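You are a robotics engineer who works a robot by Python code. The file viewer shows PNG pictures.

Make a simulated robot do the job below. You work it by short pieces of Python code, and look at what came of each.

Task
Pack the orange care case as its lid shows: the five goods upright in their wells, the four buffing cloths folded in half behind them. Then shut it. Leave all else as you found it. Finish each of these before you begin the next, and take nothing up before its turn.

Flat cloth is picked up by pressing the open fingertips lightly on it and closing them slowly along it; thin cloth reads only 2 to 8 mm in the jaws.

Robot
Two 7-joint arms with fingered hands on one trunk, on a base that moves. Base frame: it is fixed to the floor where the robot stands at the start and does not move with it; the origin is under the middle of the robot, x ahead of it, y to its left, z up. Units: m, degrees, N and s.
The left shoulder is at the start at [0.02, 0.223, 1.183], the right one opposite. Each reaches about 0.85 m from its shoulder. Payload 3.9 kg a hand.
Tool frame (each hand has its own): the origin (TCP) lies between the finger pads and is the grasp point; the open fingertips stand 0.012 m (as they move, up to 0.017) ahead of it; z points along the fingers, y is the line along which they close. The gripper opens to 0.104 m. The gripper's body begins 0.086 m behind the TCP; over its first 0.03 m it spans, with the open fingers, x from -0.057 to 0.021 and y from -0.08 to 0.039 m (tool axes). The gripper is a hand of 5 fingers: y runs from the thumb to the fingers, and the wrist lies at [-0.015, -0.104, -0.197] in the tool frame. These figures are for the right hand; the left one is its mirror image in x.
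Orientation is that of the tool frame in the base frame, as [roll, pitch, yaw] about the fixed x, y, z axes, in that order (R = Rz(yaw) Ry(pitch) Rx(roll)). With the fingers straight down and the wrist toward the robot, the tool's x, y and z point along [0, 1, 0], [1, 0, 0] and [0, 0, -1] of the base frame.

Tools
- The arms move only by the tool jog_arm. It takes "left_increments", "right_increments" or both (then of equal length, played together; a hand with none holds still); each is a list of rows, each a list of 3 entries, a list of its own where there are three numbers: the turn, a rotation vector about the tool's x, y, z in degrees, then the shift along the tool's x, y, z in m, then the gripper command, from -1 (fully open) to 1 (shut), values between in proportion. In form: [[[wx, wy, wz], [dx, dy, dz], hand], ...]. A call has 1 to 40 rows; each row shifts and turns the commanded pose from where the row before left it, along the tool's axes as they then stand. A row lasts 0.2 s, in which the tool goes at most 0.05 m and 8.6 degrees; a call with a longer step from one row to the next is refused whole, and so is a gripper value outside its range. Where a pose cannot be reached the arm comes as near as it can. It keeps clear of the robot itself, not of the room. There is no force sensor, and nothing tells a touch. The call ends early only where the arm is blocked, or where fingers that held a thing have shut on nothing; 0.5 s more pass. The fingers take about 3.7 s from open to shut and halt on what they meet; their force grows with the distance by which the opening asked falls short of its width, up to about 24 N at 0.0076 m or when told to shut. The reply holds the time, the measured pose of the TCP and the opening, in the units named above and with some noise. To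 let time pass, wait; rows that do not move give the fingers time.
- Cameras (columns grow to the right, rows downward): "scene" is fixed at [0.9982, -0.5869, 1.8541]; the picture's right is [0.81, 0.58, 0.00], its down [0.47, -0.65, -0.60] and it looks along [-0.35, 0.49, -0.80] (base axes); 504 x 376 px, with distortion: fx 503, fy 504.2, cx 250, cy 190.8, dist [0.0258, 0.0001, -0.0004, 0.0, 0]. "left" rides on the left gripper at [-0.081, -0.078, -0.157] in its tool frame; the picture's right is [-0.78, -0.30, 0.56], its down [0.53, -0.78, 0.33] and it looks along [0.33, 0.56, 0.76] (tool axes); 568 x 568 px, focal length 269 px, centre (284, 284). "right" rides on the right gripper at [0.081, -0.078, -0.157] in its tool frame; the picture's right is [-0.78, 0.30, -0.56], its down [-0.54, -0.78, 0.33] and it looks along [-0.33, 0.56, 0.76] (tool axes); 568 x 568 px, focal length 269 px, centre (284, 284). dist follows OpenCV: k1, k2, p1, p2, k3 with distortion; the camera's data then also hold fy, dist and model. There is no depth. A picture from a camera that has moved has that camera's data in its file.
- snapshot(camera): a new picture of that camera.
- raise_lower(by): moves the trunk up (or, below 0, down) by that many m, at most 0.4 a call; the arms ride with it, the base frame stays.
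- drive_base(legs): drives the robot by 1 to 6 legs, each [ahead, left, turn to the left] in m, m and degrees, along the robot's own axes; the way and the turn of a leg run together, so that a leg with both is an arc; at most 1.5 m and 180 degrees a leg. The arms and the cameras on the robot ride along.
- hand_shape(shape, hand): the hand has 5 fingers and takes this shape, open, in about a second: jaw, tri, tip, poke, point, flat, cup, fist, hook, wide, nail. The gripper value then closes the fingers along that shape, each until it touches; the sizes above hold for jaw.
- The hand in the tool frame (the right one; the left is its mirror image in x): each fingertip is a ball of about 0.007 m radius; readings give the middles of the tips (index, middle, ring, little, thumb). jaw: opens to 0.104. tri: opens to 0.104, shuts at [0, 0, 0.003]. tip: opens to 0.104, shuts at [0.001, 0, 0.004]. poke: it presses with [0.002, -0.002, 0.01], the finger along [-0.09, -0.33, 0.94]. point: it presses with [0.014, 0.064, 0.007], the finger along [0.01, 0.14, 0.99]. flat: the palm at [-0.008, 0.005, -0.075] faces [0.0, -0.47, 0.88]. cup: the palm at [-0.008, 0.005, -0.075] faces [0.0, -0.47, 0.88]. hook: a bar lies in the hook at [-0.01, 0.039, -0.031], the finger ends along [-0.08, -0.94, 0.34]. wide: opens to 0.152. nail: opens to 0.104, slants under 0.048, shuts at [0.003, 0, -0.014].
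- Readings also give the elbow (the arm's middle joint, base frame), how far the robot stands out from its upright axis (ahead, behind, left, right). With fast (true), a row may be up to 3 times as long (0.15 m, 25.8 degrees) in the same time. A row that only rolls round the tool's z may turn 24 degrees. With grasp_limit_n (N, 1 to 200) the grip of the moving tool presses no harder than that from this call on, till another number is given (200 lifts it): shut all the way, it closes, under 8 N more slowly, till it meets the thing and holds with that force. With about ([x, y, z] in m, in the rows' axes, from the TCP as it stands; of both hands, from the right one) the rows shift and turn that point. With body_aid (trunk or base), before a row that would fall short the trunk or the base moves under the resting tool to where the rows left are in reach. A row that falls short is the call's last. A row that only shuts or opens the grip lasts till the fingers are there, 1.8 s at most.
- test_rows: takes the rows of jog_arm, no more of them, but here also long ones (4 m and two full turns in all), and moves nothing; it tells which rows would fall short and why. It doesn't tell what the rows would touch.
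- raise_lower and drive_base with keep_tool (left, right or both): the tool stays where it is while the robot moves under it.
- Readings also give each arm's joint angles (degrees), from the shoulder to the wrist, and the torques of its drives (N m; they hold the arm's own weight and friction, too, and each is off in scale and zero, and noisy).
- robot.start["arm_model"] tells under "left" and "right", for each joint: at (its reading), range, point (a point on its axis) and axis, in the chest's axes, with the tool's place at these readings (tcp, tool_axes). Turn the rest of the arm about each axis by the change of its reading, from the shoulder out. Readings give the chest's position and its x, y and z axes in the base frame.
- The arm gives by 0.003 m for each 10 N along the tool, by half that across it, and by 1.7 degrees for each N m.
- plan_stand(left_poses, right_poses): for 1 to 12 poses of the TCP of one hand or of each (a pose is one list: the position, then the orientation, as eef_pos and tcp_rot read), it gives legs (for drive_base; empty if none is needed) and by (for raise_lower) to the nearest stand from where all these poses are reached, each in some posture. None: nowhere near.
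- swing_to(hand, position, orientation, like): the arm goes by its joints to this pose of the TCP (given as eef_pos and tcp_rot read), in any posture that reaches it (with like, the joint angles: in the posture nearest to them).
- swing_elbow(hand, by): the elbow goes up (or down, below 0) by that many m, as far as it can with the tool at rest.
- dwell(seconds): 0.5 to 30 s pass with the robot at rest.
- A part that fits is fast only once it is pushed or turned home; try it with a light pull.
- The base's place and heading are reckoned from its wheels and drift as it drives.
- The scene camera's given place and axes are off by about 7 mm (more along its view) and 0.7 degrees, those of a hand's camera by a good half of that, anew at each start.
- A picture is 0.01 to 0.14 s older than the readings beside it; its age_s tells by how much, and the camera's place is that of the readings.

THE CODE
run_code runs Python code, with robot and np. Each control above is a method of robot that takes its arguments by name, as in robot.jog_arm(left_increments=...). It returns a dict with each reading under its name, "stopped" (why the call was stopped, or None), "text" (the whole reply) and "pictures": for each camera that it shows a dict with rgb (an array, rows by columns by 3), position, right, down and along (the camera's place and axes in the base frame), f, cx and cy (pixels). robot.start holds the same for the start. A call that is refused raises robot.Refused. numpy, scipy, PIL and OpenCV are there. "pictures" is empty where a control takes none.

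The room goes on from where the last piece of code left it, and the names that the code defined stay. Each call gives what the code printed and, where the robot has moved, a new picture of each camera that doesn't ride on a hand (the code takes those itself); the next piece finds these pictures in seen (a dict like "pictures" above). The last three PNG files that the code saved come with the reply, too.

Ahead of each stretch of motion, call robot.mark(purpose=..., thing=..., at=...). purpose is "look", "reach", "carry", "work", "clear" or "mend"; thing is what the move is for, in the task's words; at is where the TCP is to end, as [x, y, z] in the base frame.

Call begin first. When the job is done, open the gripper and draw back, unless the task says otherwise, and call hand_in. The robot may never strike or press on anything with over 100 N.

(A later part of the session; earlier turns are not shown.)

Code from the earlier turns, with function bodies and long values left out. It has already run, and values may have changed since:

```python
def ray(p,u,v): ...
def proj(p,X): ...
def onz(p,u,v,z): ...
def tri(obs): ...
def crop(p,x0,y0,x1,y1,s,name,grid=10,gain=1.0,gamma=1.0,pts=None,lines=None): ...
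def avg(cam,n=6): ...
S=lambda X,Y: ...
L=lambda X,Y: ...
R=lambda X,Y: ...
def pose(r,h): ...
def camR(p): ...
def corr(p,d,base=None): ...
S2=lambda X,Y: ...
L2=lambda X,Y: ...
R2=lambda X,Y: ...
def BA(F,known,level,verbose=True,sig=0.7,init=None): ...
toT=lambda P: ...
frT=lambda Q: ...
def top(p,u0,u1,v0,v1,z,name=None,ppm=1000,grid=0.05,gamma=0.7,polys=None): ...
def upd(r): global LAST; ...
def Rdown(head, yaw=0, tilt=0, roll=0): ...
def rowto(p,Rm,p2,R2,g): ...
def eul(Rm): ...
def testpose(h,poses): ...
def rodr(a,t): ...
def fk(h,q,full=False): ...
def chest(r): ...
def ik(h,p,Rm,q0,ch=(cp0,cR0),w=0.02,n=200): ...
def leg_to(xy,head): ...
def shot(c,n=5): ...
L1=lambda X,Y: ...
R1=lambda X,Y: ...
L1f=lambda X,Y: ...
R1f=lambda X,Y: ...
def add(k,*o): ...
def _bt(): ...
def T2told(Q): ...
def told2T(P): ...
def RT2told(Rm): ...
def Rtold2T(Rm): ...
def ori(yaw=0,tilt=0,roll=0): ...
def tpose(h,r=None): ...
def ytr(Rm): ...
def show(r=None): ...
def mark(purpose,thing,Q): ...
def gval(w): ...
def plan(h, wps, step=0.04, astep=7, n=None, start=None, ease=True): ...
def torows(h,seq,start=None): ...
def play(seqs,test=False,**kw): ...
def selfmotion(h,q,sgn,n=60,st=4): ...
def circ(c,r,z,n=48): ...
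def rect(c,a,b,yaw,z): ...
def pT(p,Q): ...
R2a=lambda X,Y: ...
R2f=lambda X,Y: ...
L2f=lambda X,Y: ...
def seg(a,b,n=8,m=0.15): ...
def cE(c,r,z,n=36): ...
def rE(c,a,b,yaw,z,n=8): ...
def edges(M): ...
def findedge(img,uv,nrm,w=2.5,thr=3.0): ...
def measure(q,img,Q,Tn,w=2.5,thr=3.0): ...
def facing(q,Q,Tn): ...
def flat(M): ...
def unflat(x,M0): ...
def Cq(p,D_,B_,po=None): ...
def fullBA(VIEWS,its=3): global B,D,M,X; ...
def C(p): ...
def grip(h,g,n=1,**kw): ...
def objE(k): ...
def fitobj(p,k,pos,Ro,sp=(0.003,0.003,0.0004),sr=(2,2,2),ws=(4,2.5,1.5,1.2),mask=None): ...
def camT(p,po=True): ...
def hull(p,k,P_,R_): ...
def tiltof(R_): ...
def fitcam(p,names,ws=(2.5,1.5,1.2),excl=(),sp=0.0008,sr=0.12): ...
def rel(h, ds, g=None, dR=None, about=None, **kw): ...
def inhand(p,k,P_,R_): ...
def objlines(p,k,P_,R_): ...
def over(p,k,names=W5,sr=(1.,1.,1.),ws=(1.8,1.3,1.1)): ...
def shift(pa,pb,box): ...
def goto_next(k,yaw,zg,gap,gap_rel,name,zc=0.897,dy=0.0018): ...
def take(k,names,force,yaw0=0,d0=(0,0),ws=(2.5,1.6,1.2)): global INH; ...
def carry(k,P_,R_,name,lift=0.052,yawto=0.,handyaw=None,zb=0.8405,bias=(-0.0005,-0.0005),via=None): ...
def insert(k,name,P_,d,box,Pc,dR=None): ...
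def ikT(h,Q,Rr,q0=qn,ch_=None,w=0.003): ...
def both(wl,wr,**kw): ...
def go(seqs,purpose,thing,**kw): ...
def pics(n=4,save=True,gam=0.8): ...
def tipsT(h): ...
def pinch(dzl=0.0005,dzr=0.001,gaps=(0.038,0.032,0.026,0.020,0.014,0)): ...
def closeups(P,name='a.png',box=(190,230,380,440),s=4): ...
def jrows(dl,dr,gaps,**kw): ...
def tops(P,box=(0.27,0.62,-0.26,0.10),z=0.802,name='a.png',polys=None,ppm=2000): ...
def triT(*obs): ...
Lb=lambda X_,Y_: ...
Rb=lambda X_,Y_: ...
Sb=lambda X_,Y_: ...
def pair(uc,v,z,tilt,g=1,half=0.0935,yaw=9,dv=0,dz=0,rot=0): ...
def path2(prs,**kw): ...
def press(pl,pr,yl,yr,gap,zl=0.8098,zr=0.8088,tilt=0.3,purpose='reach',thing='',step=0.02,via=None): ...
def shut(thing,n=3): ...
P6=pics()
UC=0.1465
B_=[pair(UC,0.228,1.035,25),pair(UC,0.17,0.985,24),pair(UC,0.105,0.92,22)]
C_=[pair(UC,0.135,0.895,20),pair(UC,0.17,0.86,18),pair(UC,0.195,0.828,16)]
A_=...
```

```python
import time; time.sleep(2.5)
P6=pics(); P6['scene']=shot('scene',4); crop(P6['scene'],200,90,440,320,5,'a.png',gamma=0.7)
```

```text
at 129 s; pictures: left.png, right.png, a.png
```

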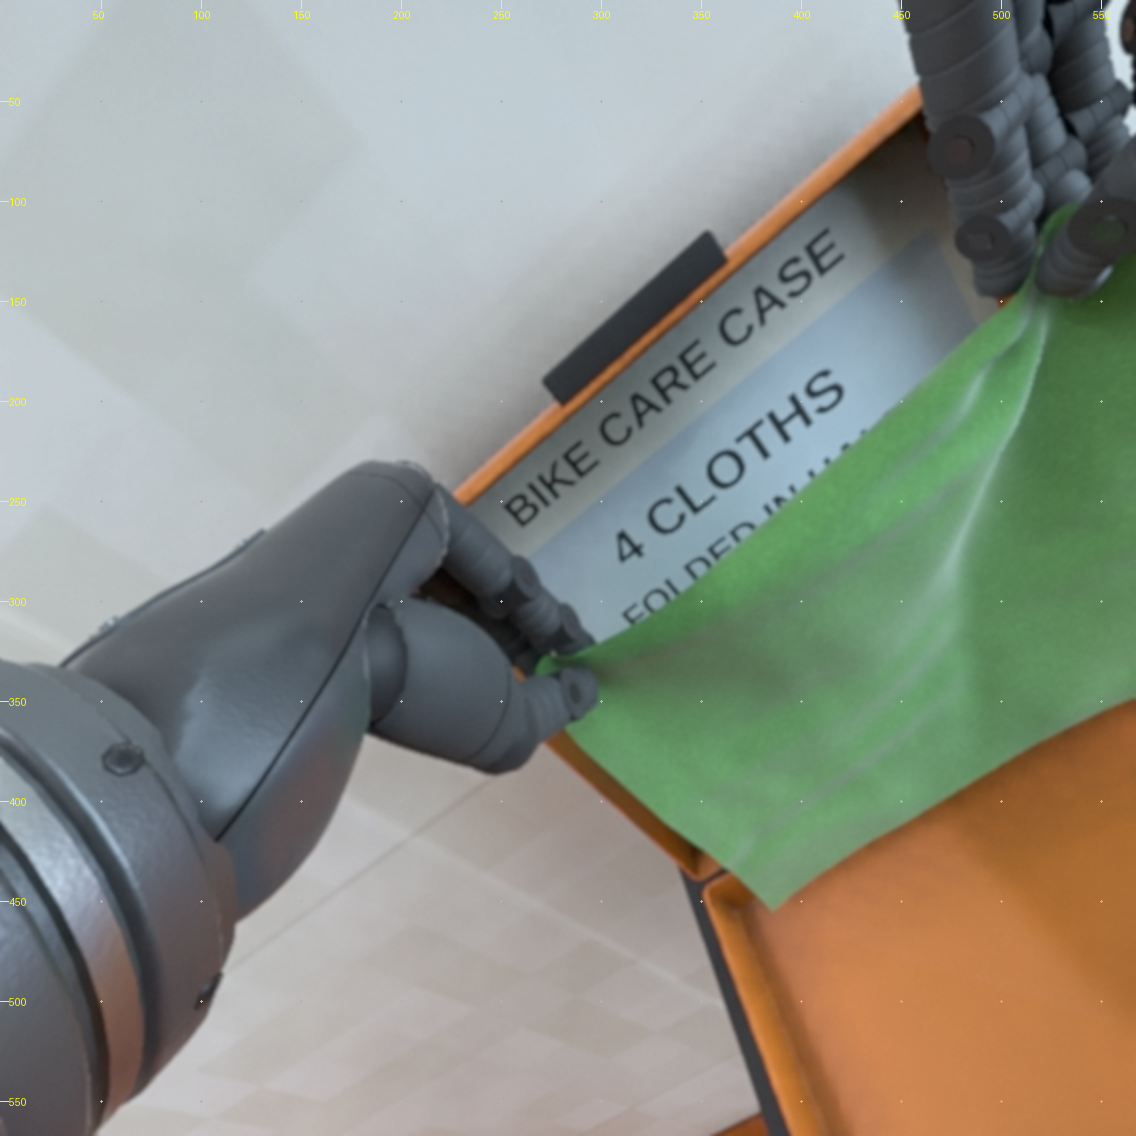

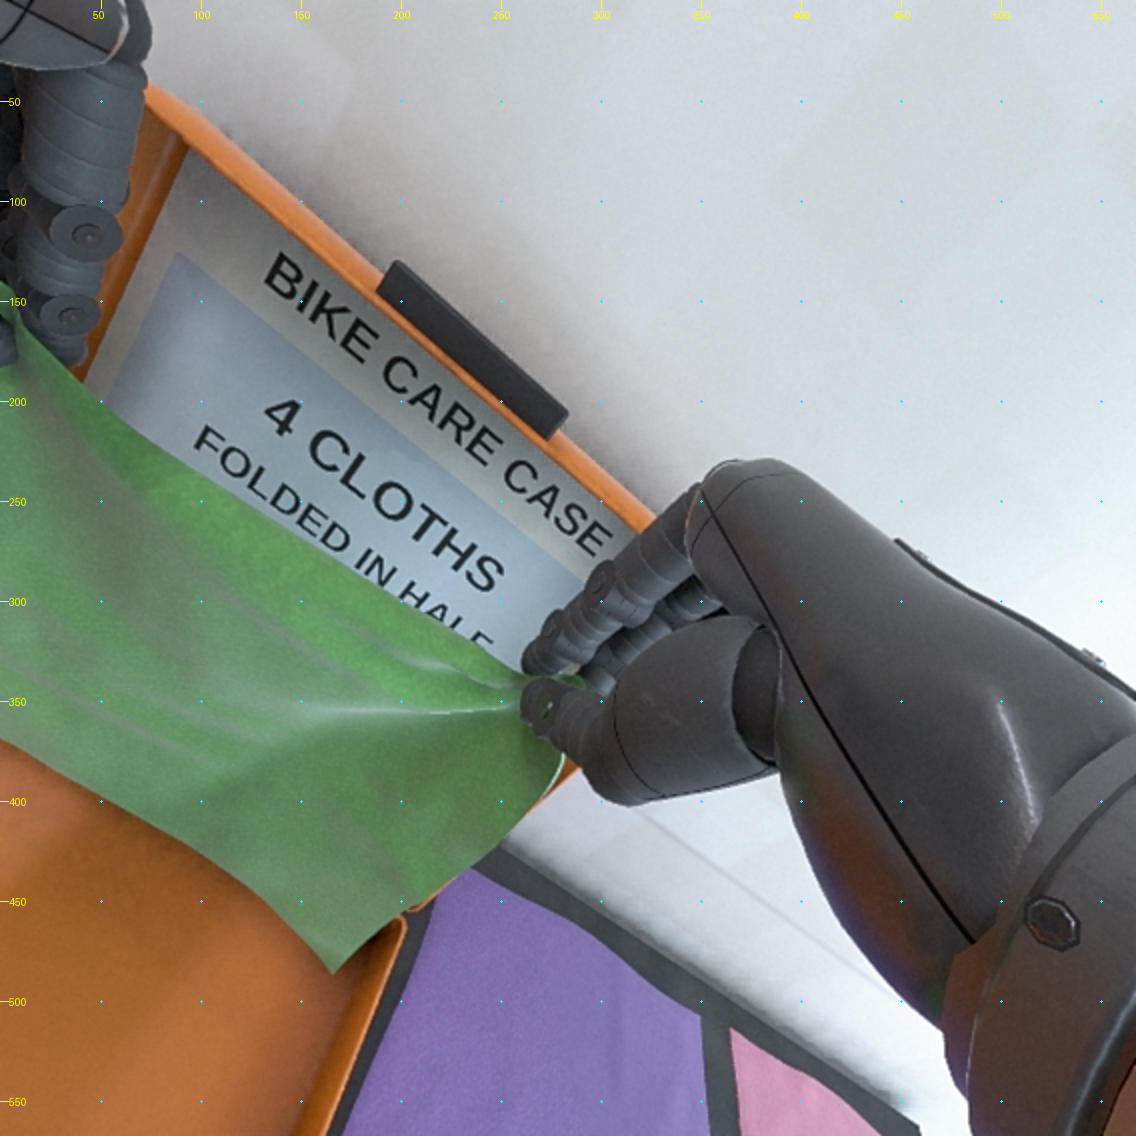

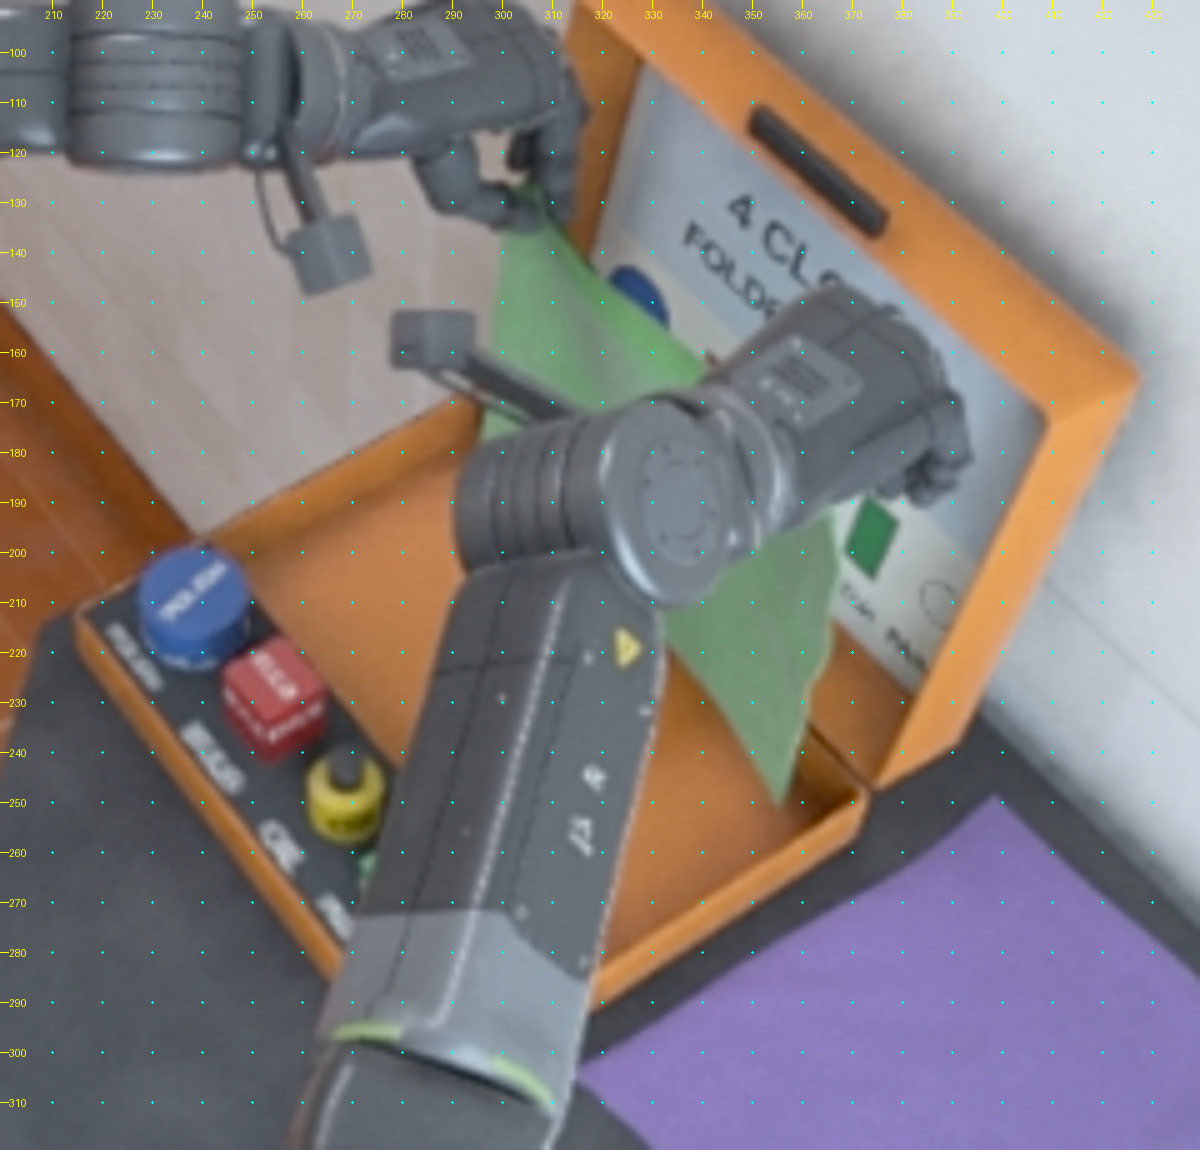

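```python
print('R',triT((P6['right'],166,486.5),(P6['scene'],355.3,251)))
print([toT(onz(C(P6['left']),386,455,z)).round(3) for z in (0.805,0.815,0.825,0.835)])
B_=[pair(UC,0.231,1.013,25,dz=0.006),pair(UC,0.20,0.990,24.5,dz=0.006),pair(UC,0.15,0.945,23,dz=0.006),pair(UC,0.103,0.903,22,dz=0.006)]
r=go(path2(B_,step=0.016),'work','green buffing cloth')
P6=pics(); tops(P6,box=(-0.03,0.33,0.0,0.28),z=0.806,name='a.png')
```

```text
R (array([0.273 , 0.2129, 0.8251]), [array([ 0.4, -0.5]), array([-0.1,  0.1])])
[array([0.022, 0.234, 0.805]), array([0.025, 0.229, 0.815]), array([0.028, 0.224, 0.825]), array([0.03 , 0.22 , 0.835])]
left [0.054  0.1018 0.8987] ytr [-8.96 21.7  -0.1 ] gap 0.0 q [66.5, 34.7, -79.1, 93.2, 16.2, -54.6, 68.9]
right [0.2412 0.102  0.9107] ytr [ 9.04 21.9   0.  ] gap 0.0 q [69.3, 30.1, -80.6, 90.8, 18.0, -54.4, 67.7]
t 132.9 stopped None {"left joints allow a turn about the tool's z of": [40.0, -150.0], "right joints allow a turn about the tool's z of": [140.0, -40.0]}
at 133 s; pictures: scene, left.png, right.png, a.png
```

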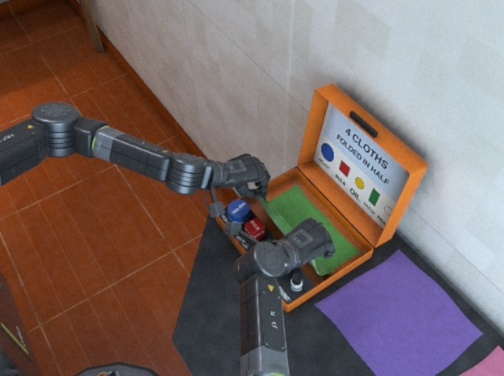

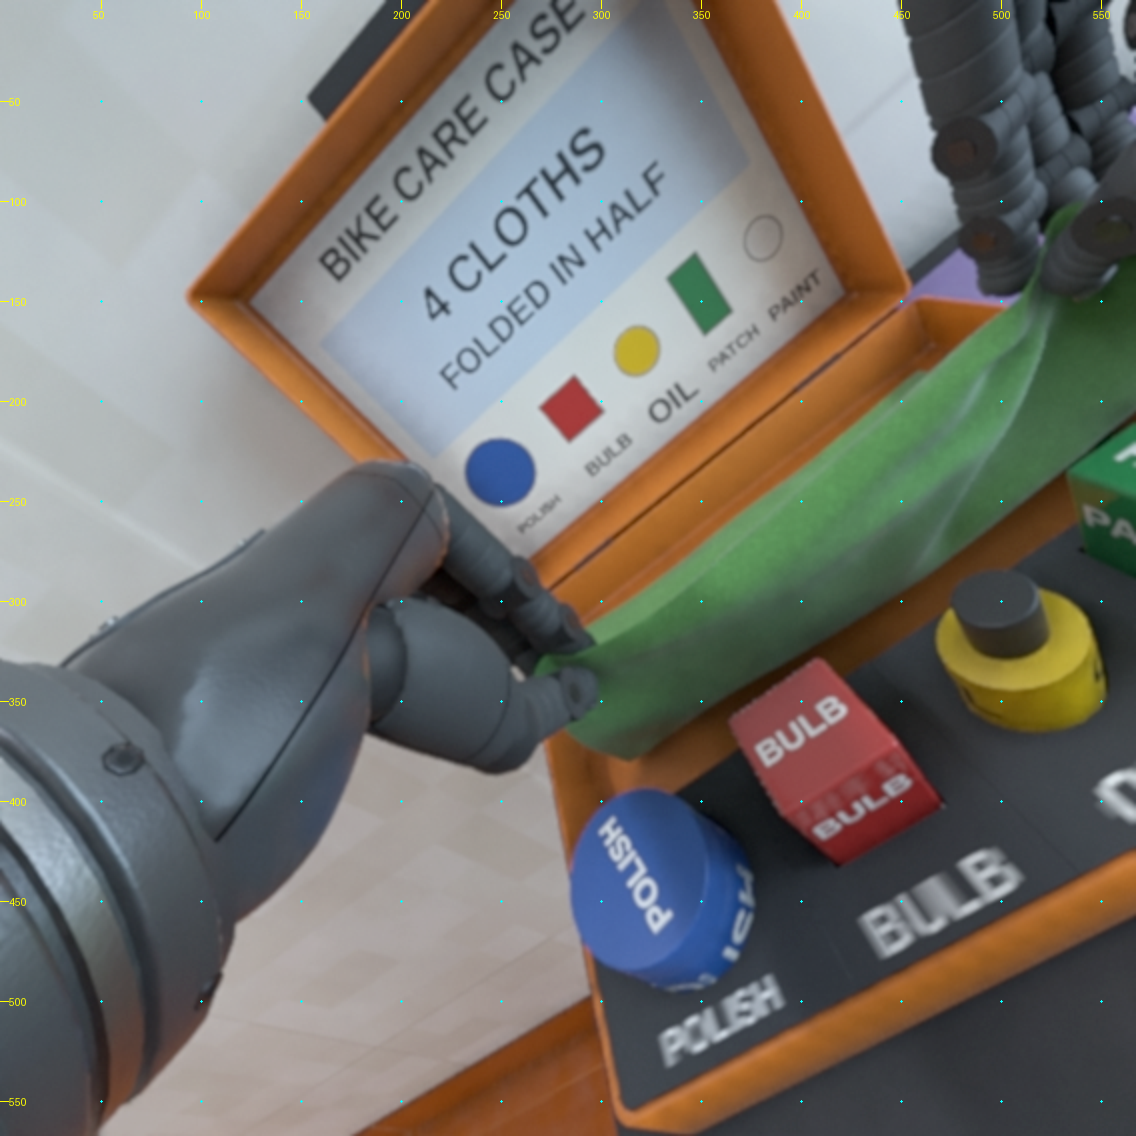

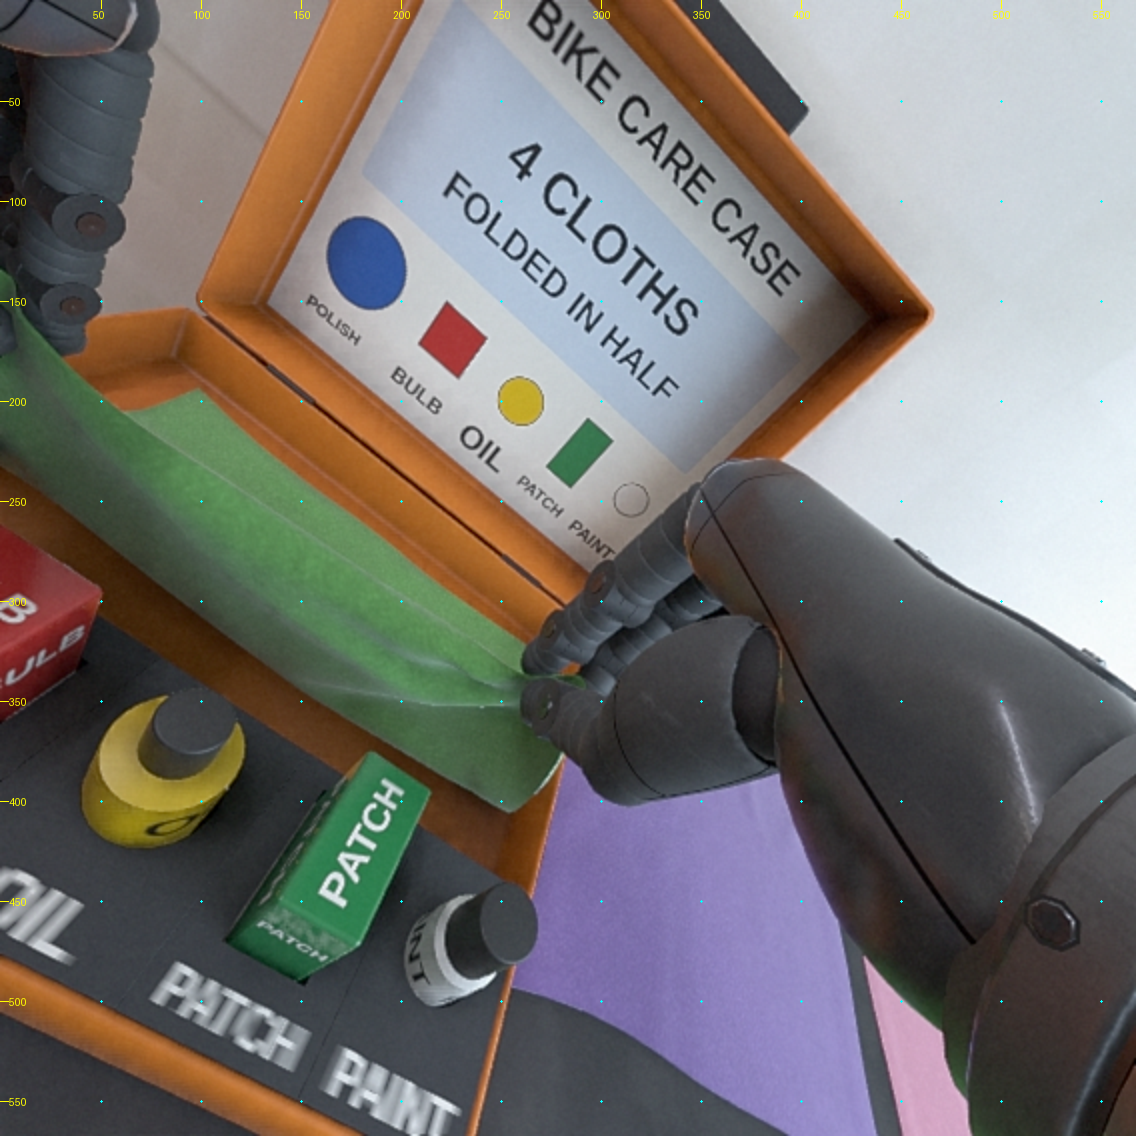

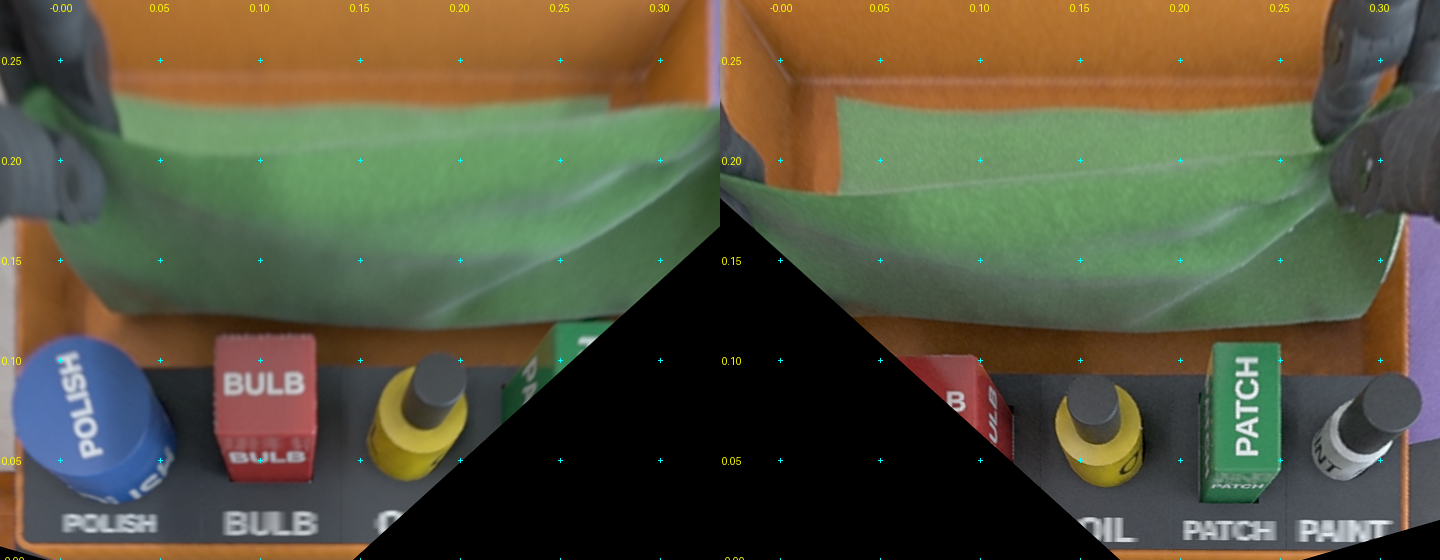

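```python
C_=[pair(UC+0.001,0.106,0.892,22,dz=0.006),pair(UC+0.001,0.13,0.882,21,dz=0.006,dv=0.002),pair(UC+0.002,0.162,0.862,19,dz=0.004,dv=0.005),pair(UC+0.002,0.186,0.840,17,dz=0.002,dv=0.007),pair(UC+0.002,0.193,0.826,16,dv=0.007)]
r=go(path2(C_,step=0.013),'work','green buffing cloth')
P6=pics(); tops(P6,box=(-0.03,0.33,0.0,0.28),z=0.808,name='a.png')
```

```text
left [0.0551 0.1862 0.826 ] ytr [-9.16 15.8   0.1 ] gap 0.0 q [68.5, 19.7, -82.3, 57.0, 29.2, -36.7, 55.4]
right [0.2416 0.2003 0.8257] ytr [ 8.84 16.    0.  ] gap 0.0 q [70.4, 10.9, -84.1, 44.8, 34.8, -31.8, 49.7]
t 136.1 stopped None {"left joints allow a turn about the tool's z of": [20.0, -70.0], "right joints allow a turn about the tool's z of": [50.0, -10.0]}
at 136 s; pictures: scene, left.png, right.png, a.png
```

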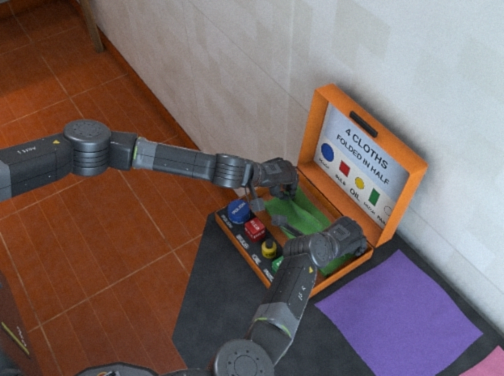

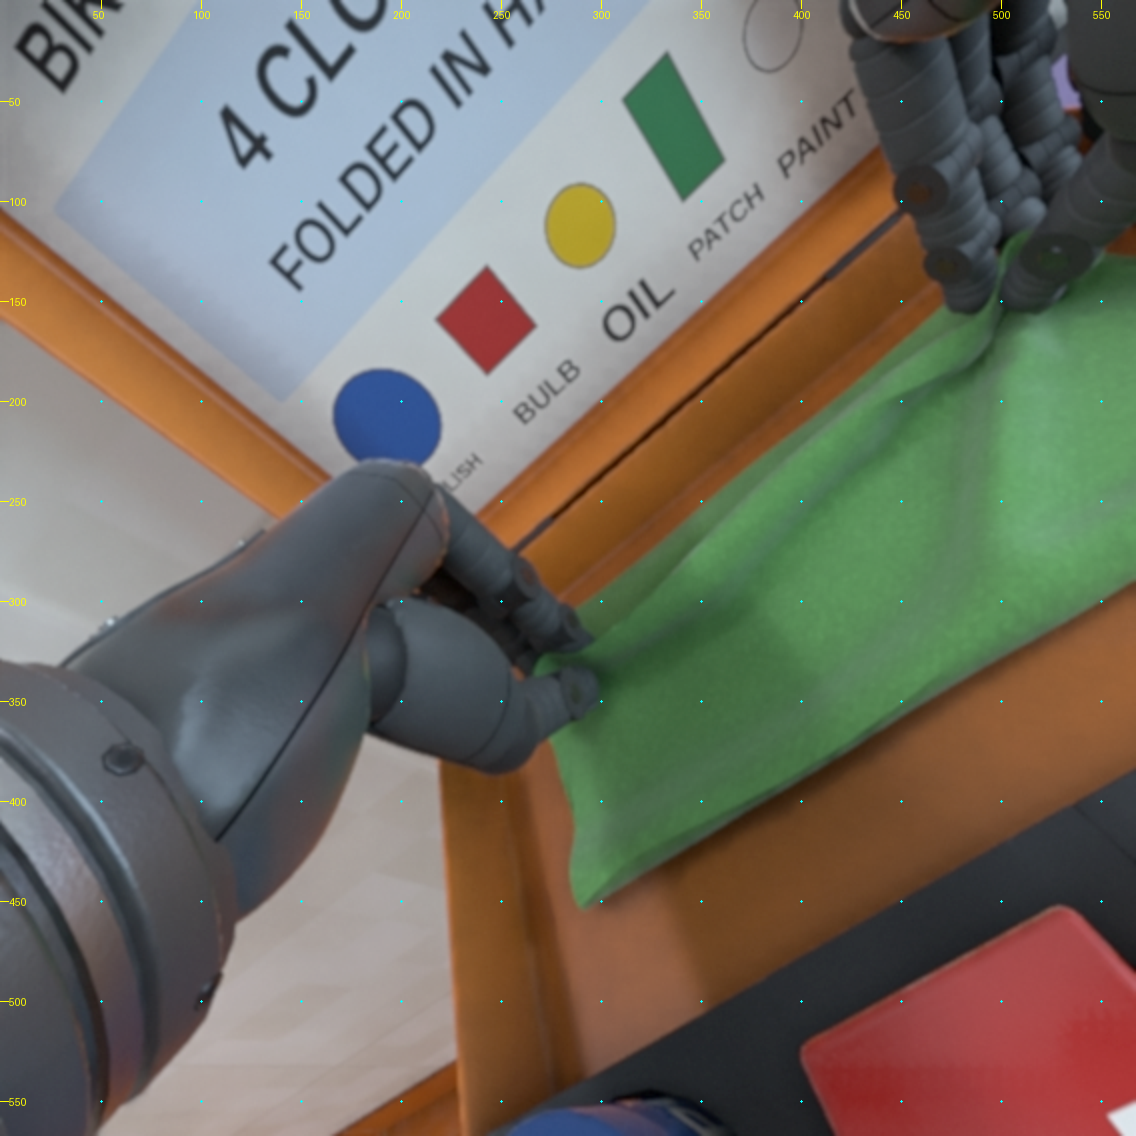

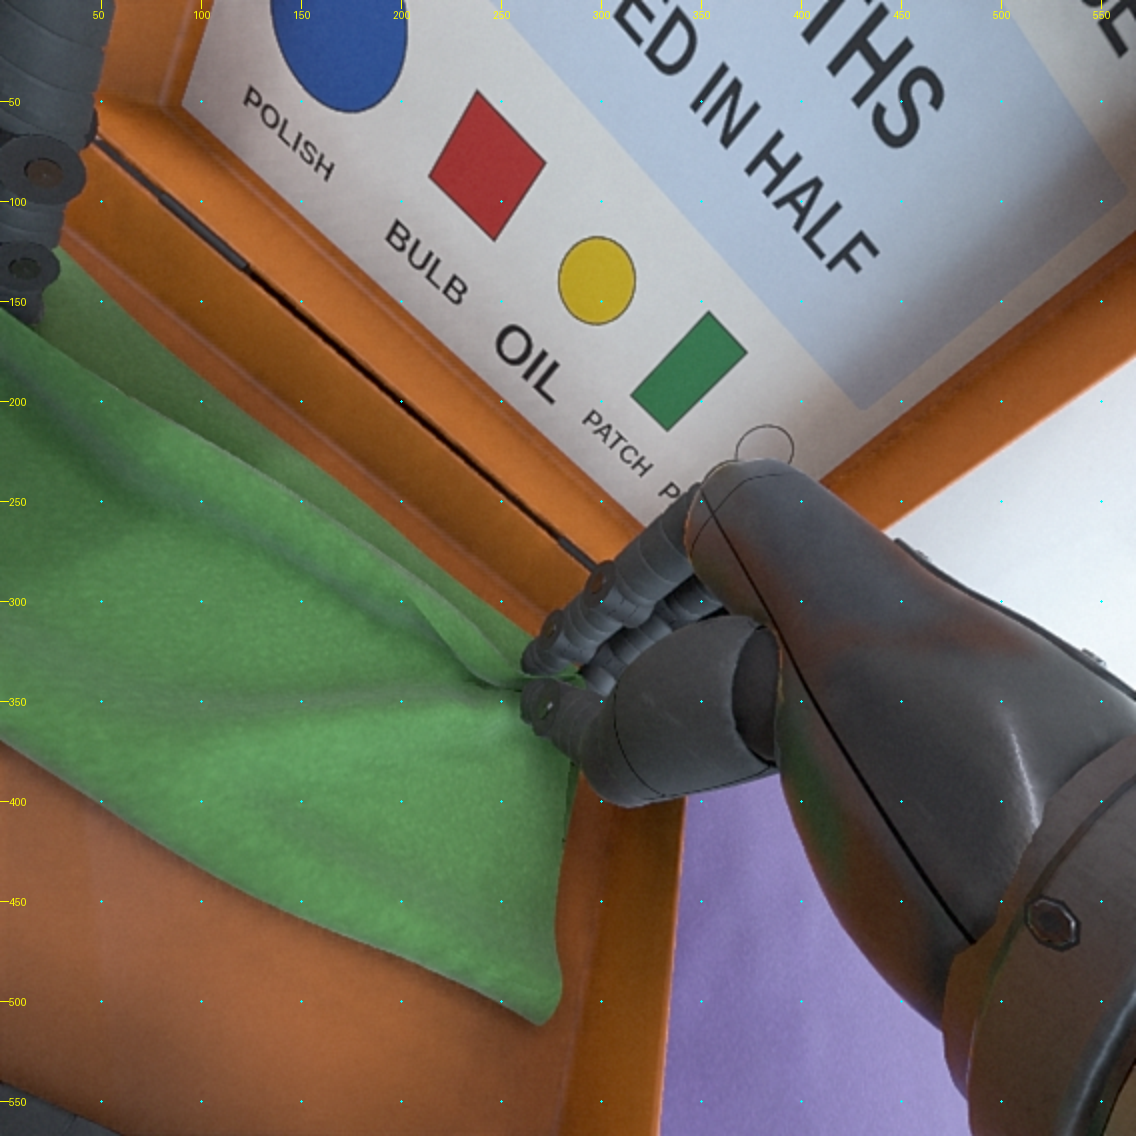

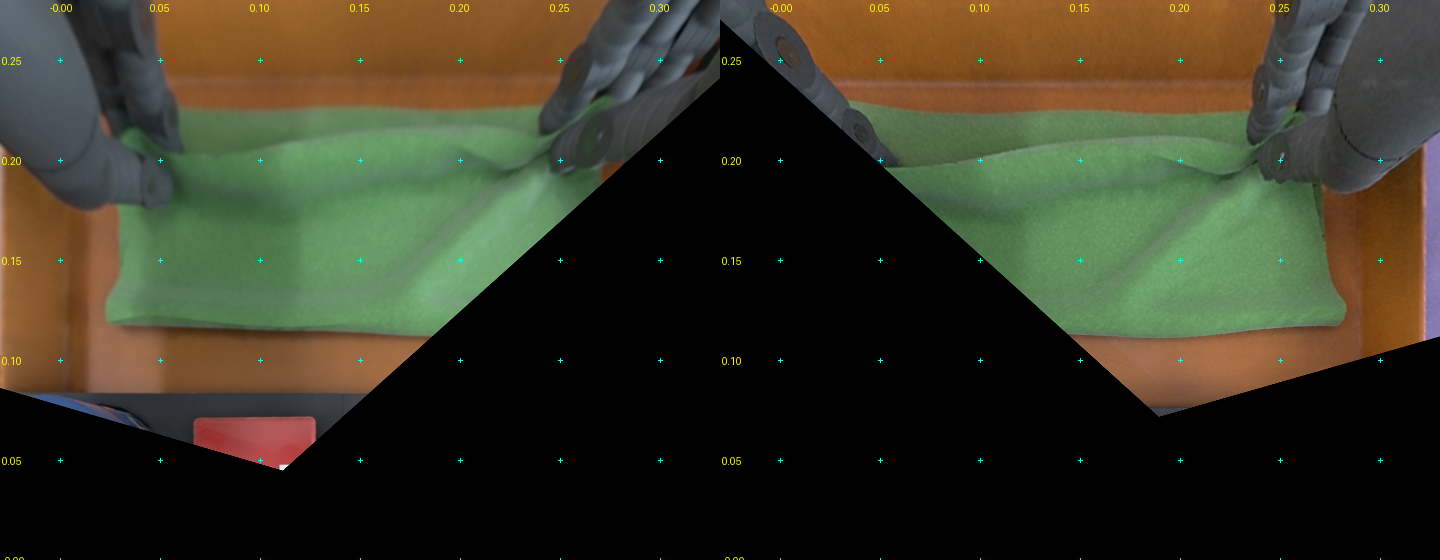

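```python
def letgo(thing,gap=0.028,n=5):
    mark('clear',thing,tpose('right')[0]+[0,0,0.004])
    r=play({h:[(tpose(h)[0]+[0,0,0.0008*i],tpose(h)[1],gval(gap)) for i in range(1,n+1)] for h in ['left','right']}); show()
letgo('green buffing cloth')
P6=pics(save=False); closeups(P6,'b.png')
r=go(path2([pair(UC+0.002,0.188,0.87,16,gval(0.035),dv=0.005),pair(UC+0.002,0.16,0.935,14,gval(0.05))],step=0.03),'clear','green buffing cloth')
P6=pics(save=False); tops(P6,box=(-0.03,0.33,0.0,0.28),z=0.808,name='a.png'); crop(P6['right'],0,0,568,568,2,'right.png',grid=50,gamma=0.8)
```

```text
left [0.0556 0.1863 0.8296] ytr [-9.16 15.8   0.1 ] gap 0.0297 q [68.8, 19.8, -82.2, 57.4, 29.6, -37.2, 55.2]
right [0.2416 0.2002 0.8297] ytr [ 8.84 16.    0.  ] gap 0.0294 q [70.7, 11.2, -84.0, 45.6, 34.9, -32.4, 49.7]
t 138.4 stopped None {"left joints allow a turn about the tool's z of": [20.0, -70.0], "right joints allow a turn about the tool's z of": [50.0, -10.0]}
left [0.0541 0.1598 0.9349] ytr [-8.86 14.5   0.  ] gap 0.049 q [77.5, 27.5, -80.8, 75.5, 37.7, -52.2, 54.0]
right [0.2424 0.1596 0.9351] ytr [ 8.84 13.8  -0.1 ] gap 0.049 q [79.4, 22.0, -83.2, 70.7, 40.3, -50.7, 52.4]
t 140.0 stopped None {"left joints allow a turn about the tool's z of": [80.0, -90.0], "right joints allow a turn about the tool's z of": [80.0, -70.0]}
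at 140 s; pictures: scene, b.png, a.png, right.png
```

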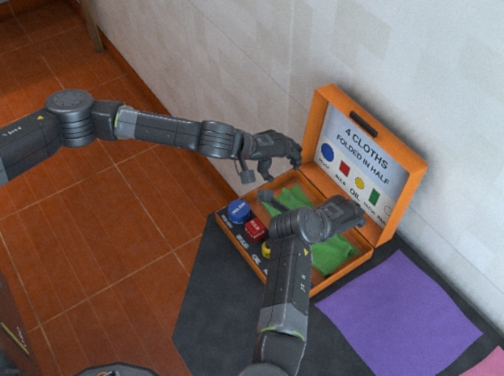

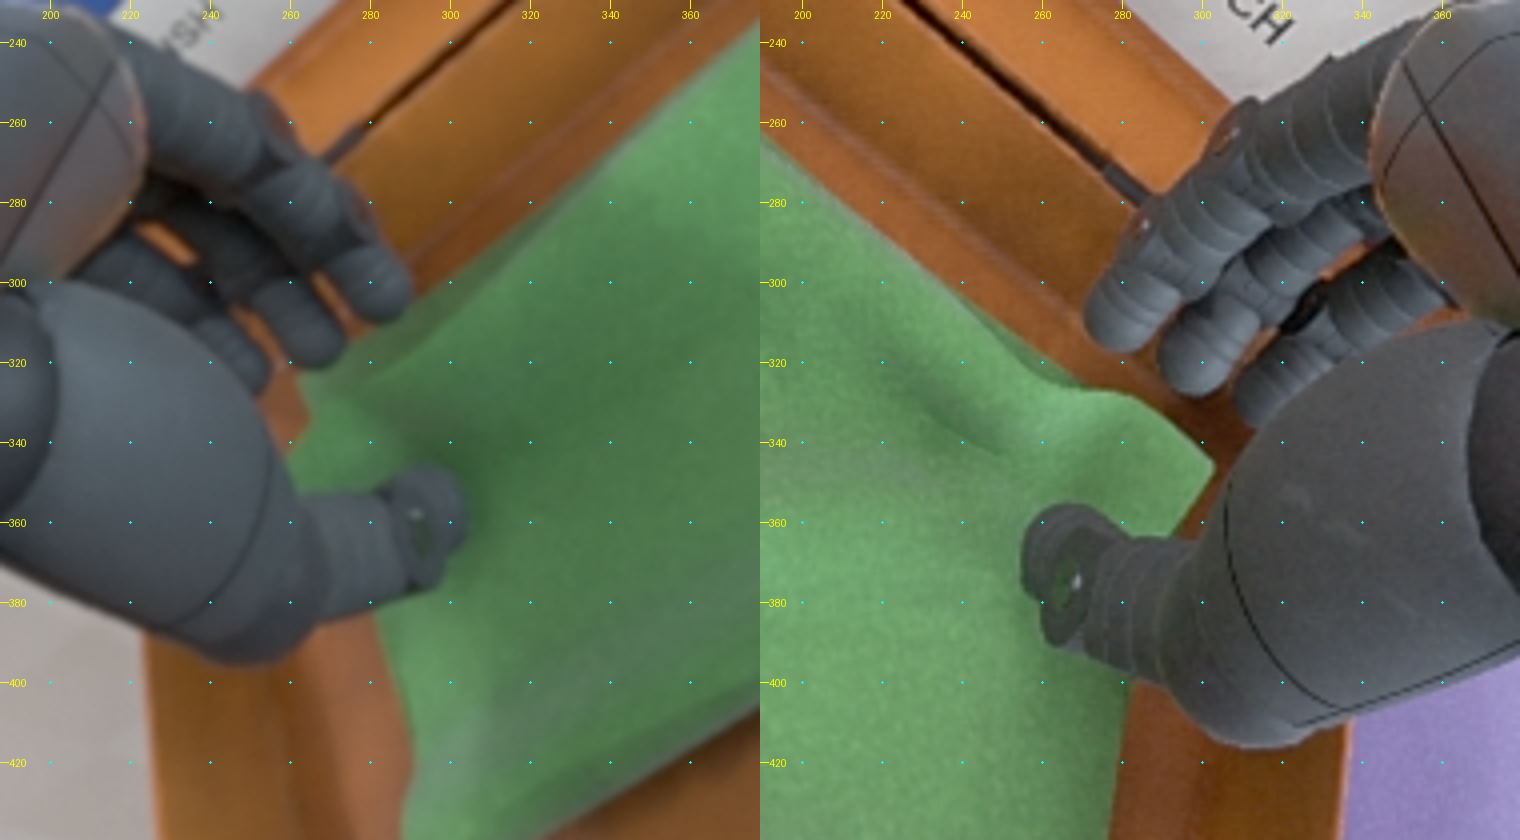

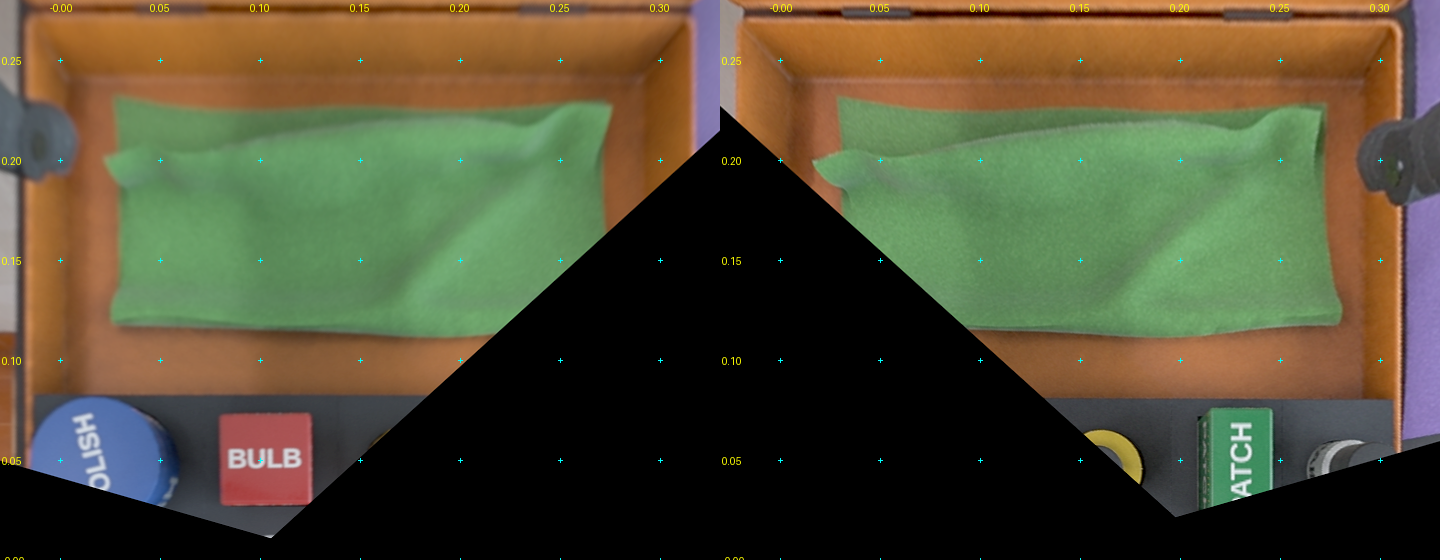

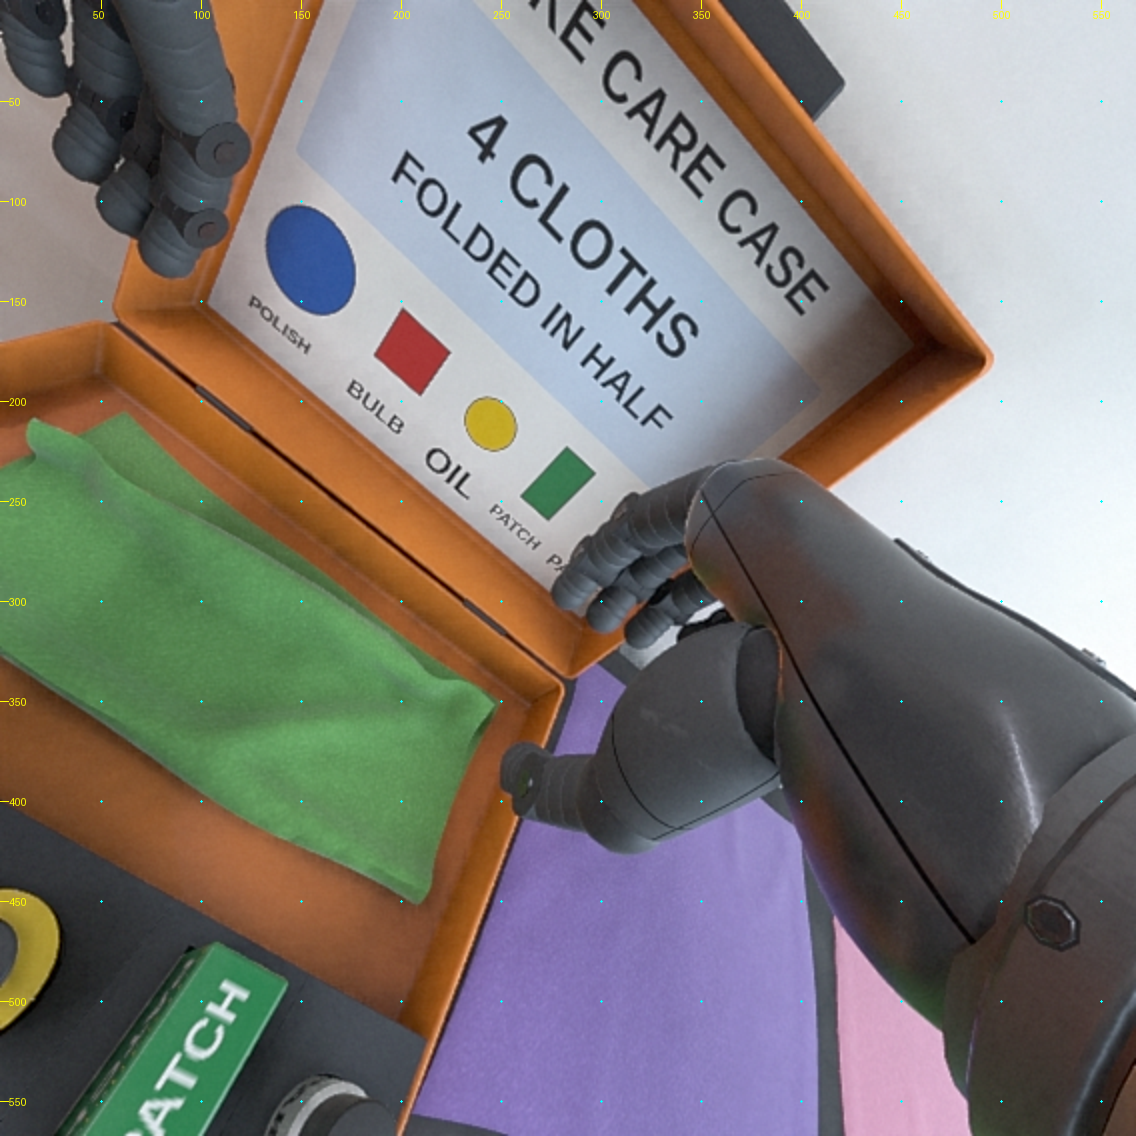

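```python
P6={c:shot(c,8) for c in ['left','right','scene']}
c=pT(P6['left'],[0.04,0.2,0.815]); print(c)
x,y=int(c[0]),int(c[1]); crop(P6['left'],x-50,y-60,x+80,y+70,8,'a.png',gamma=1.2,gain=1.5)
crop(P6['right'],0,180,150,310,8,'b.png',gamma=1.2,gain=1.6)
crop(P6['scene'],250,160,380,290,8,'c.png',gamma=1.0,gain=1.2)
```

```text
[329.0125 356.5096]
at 140 s; pictures: a.png, b.png, c.png
```

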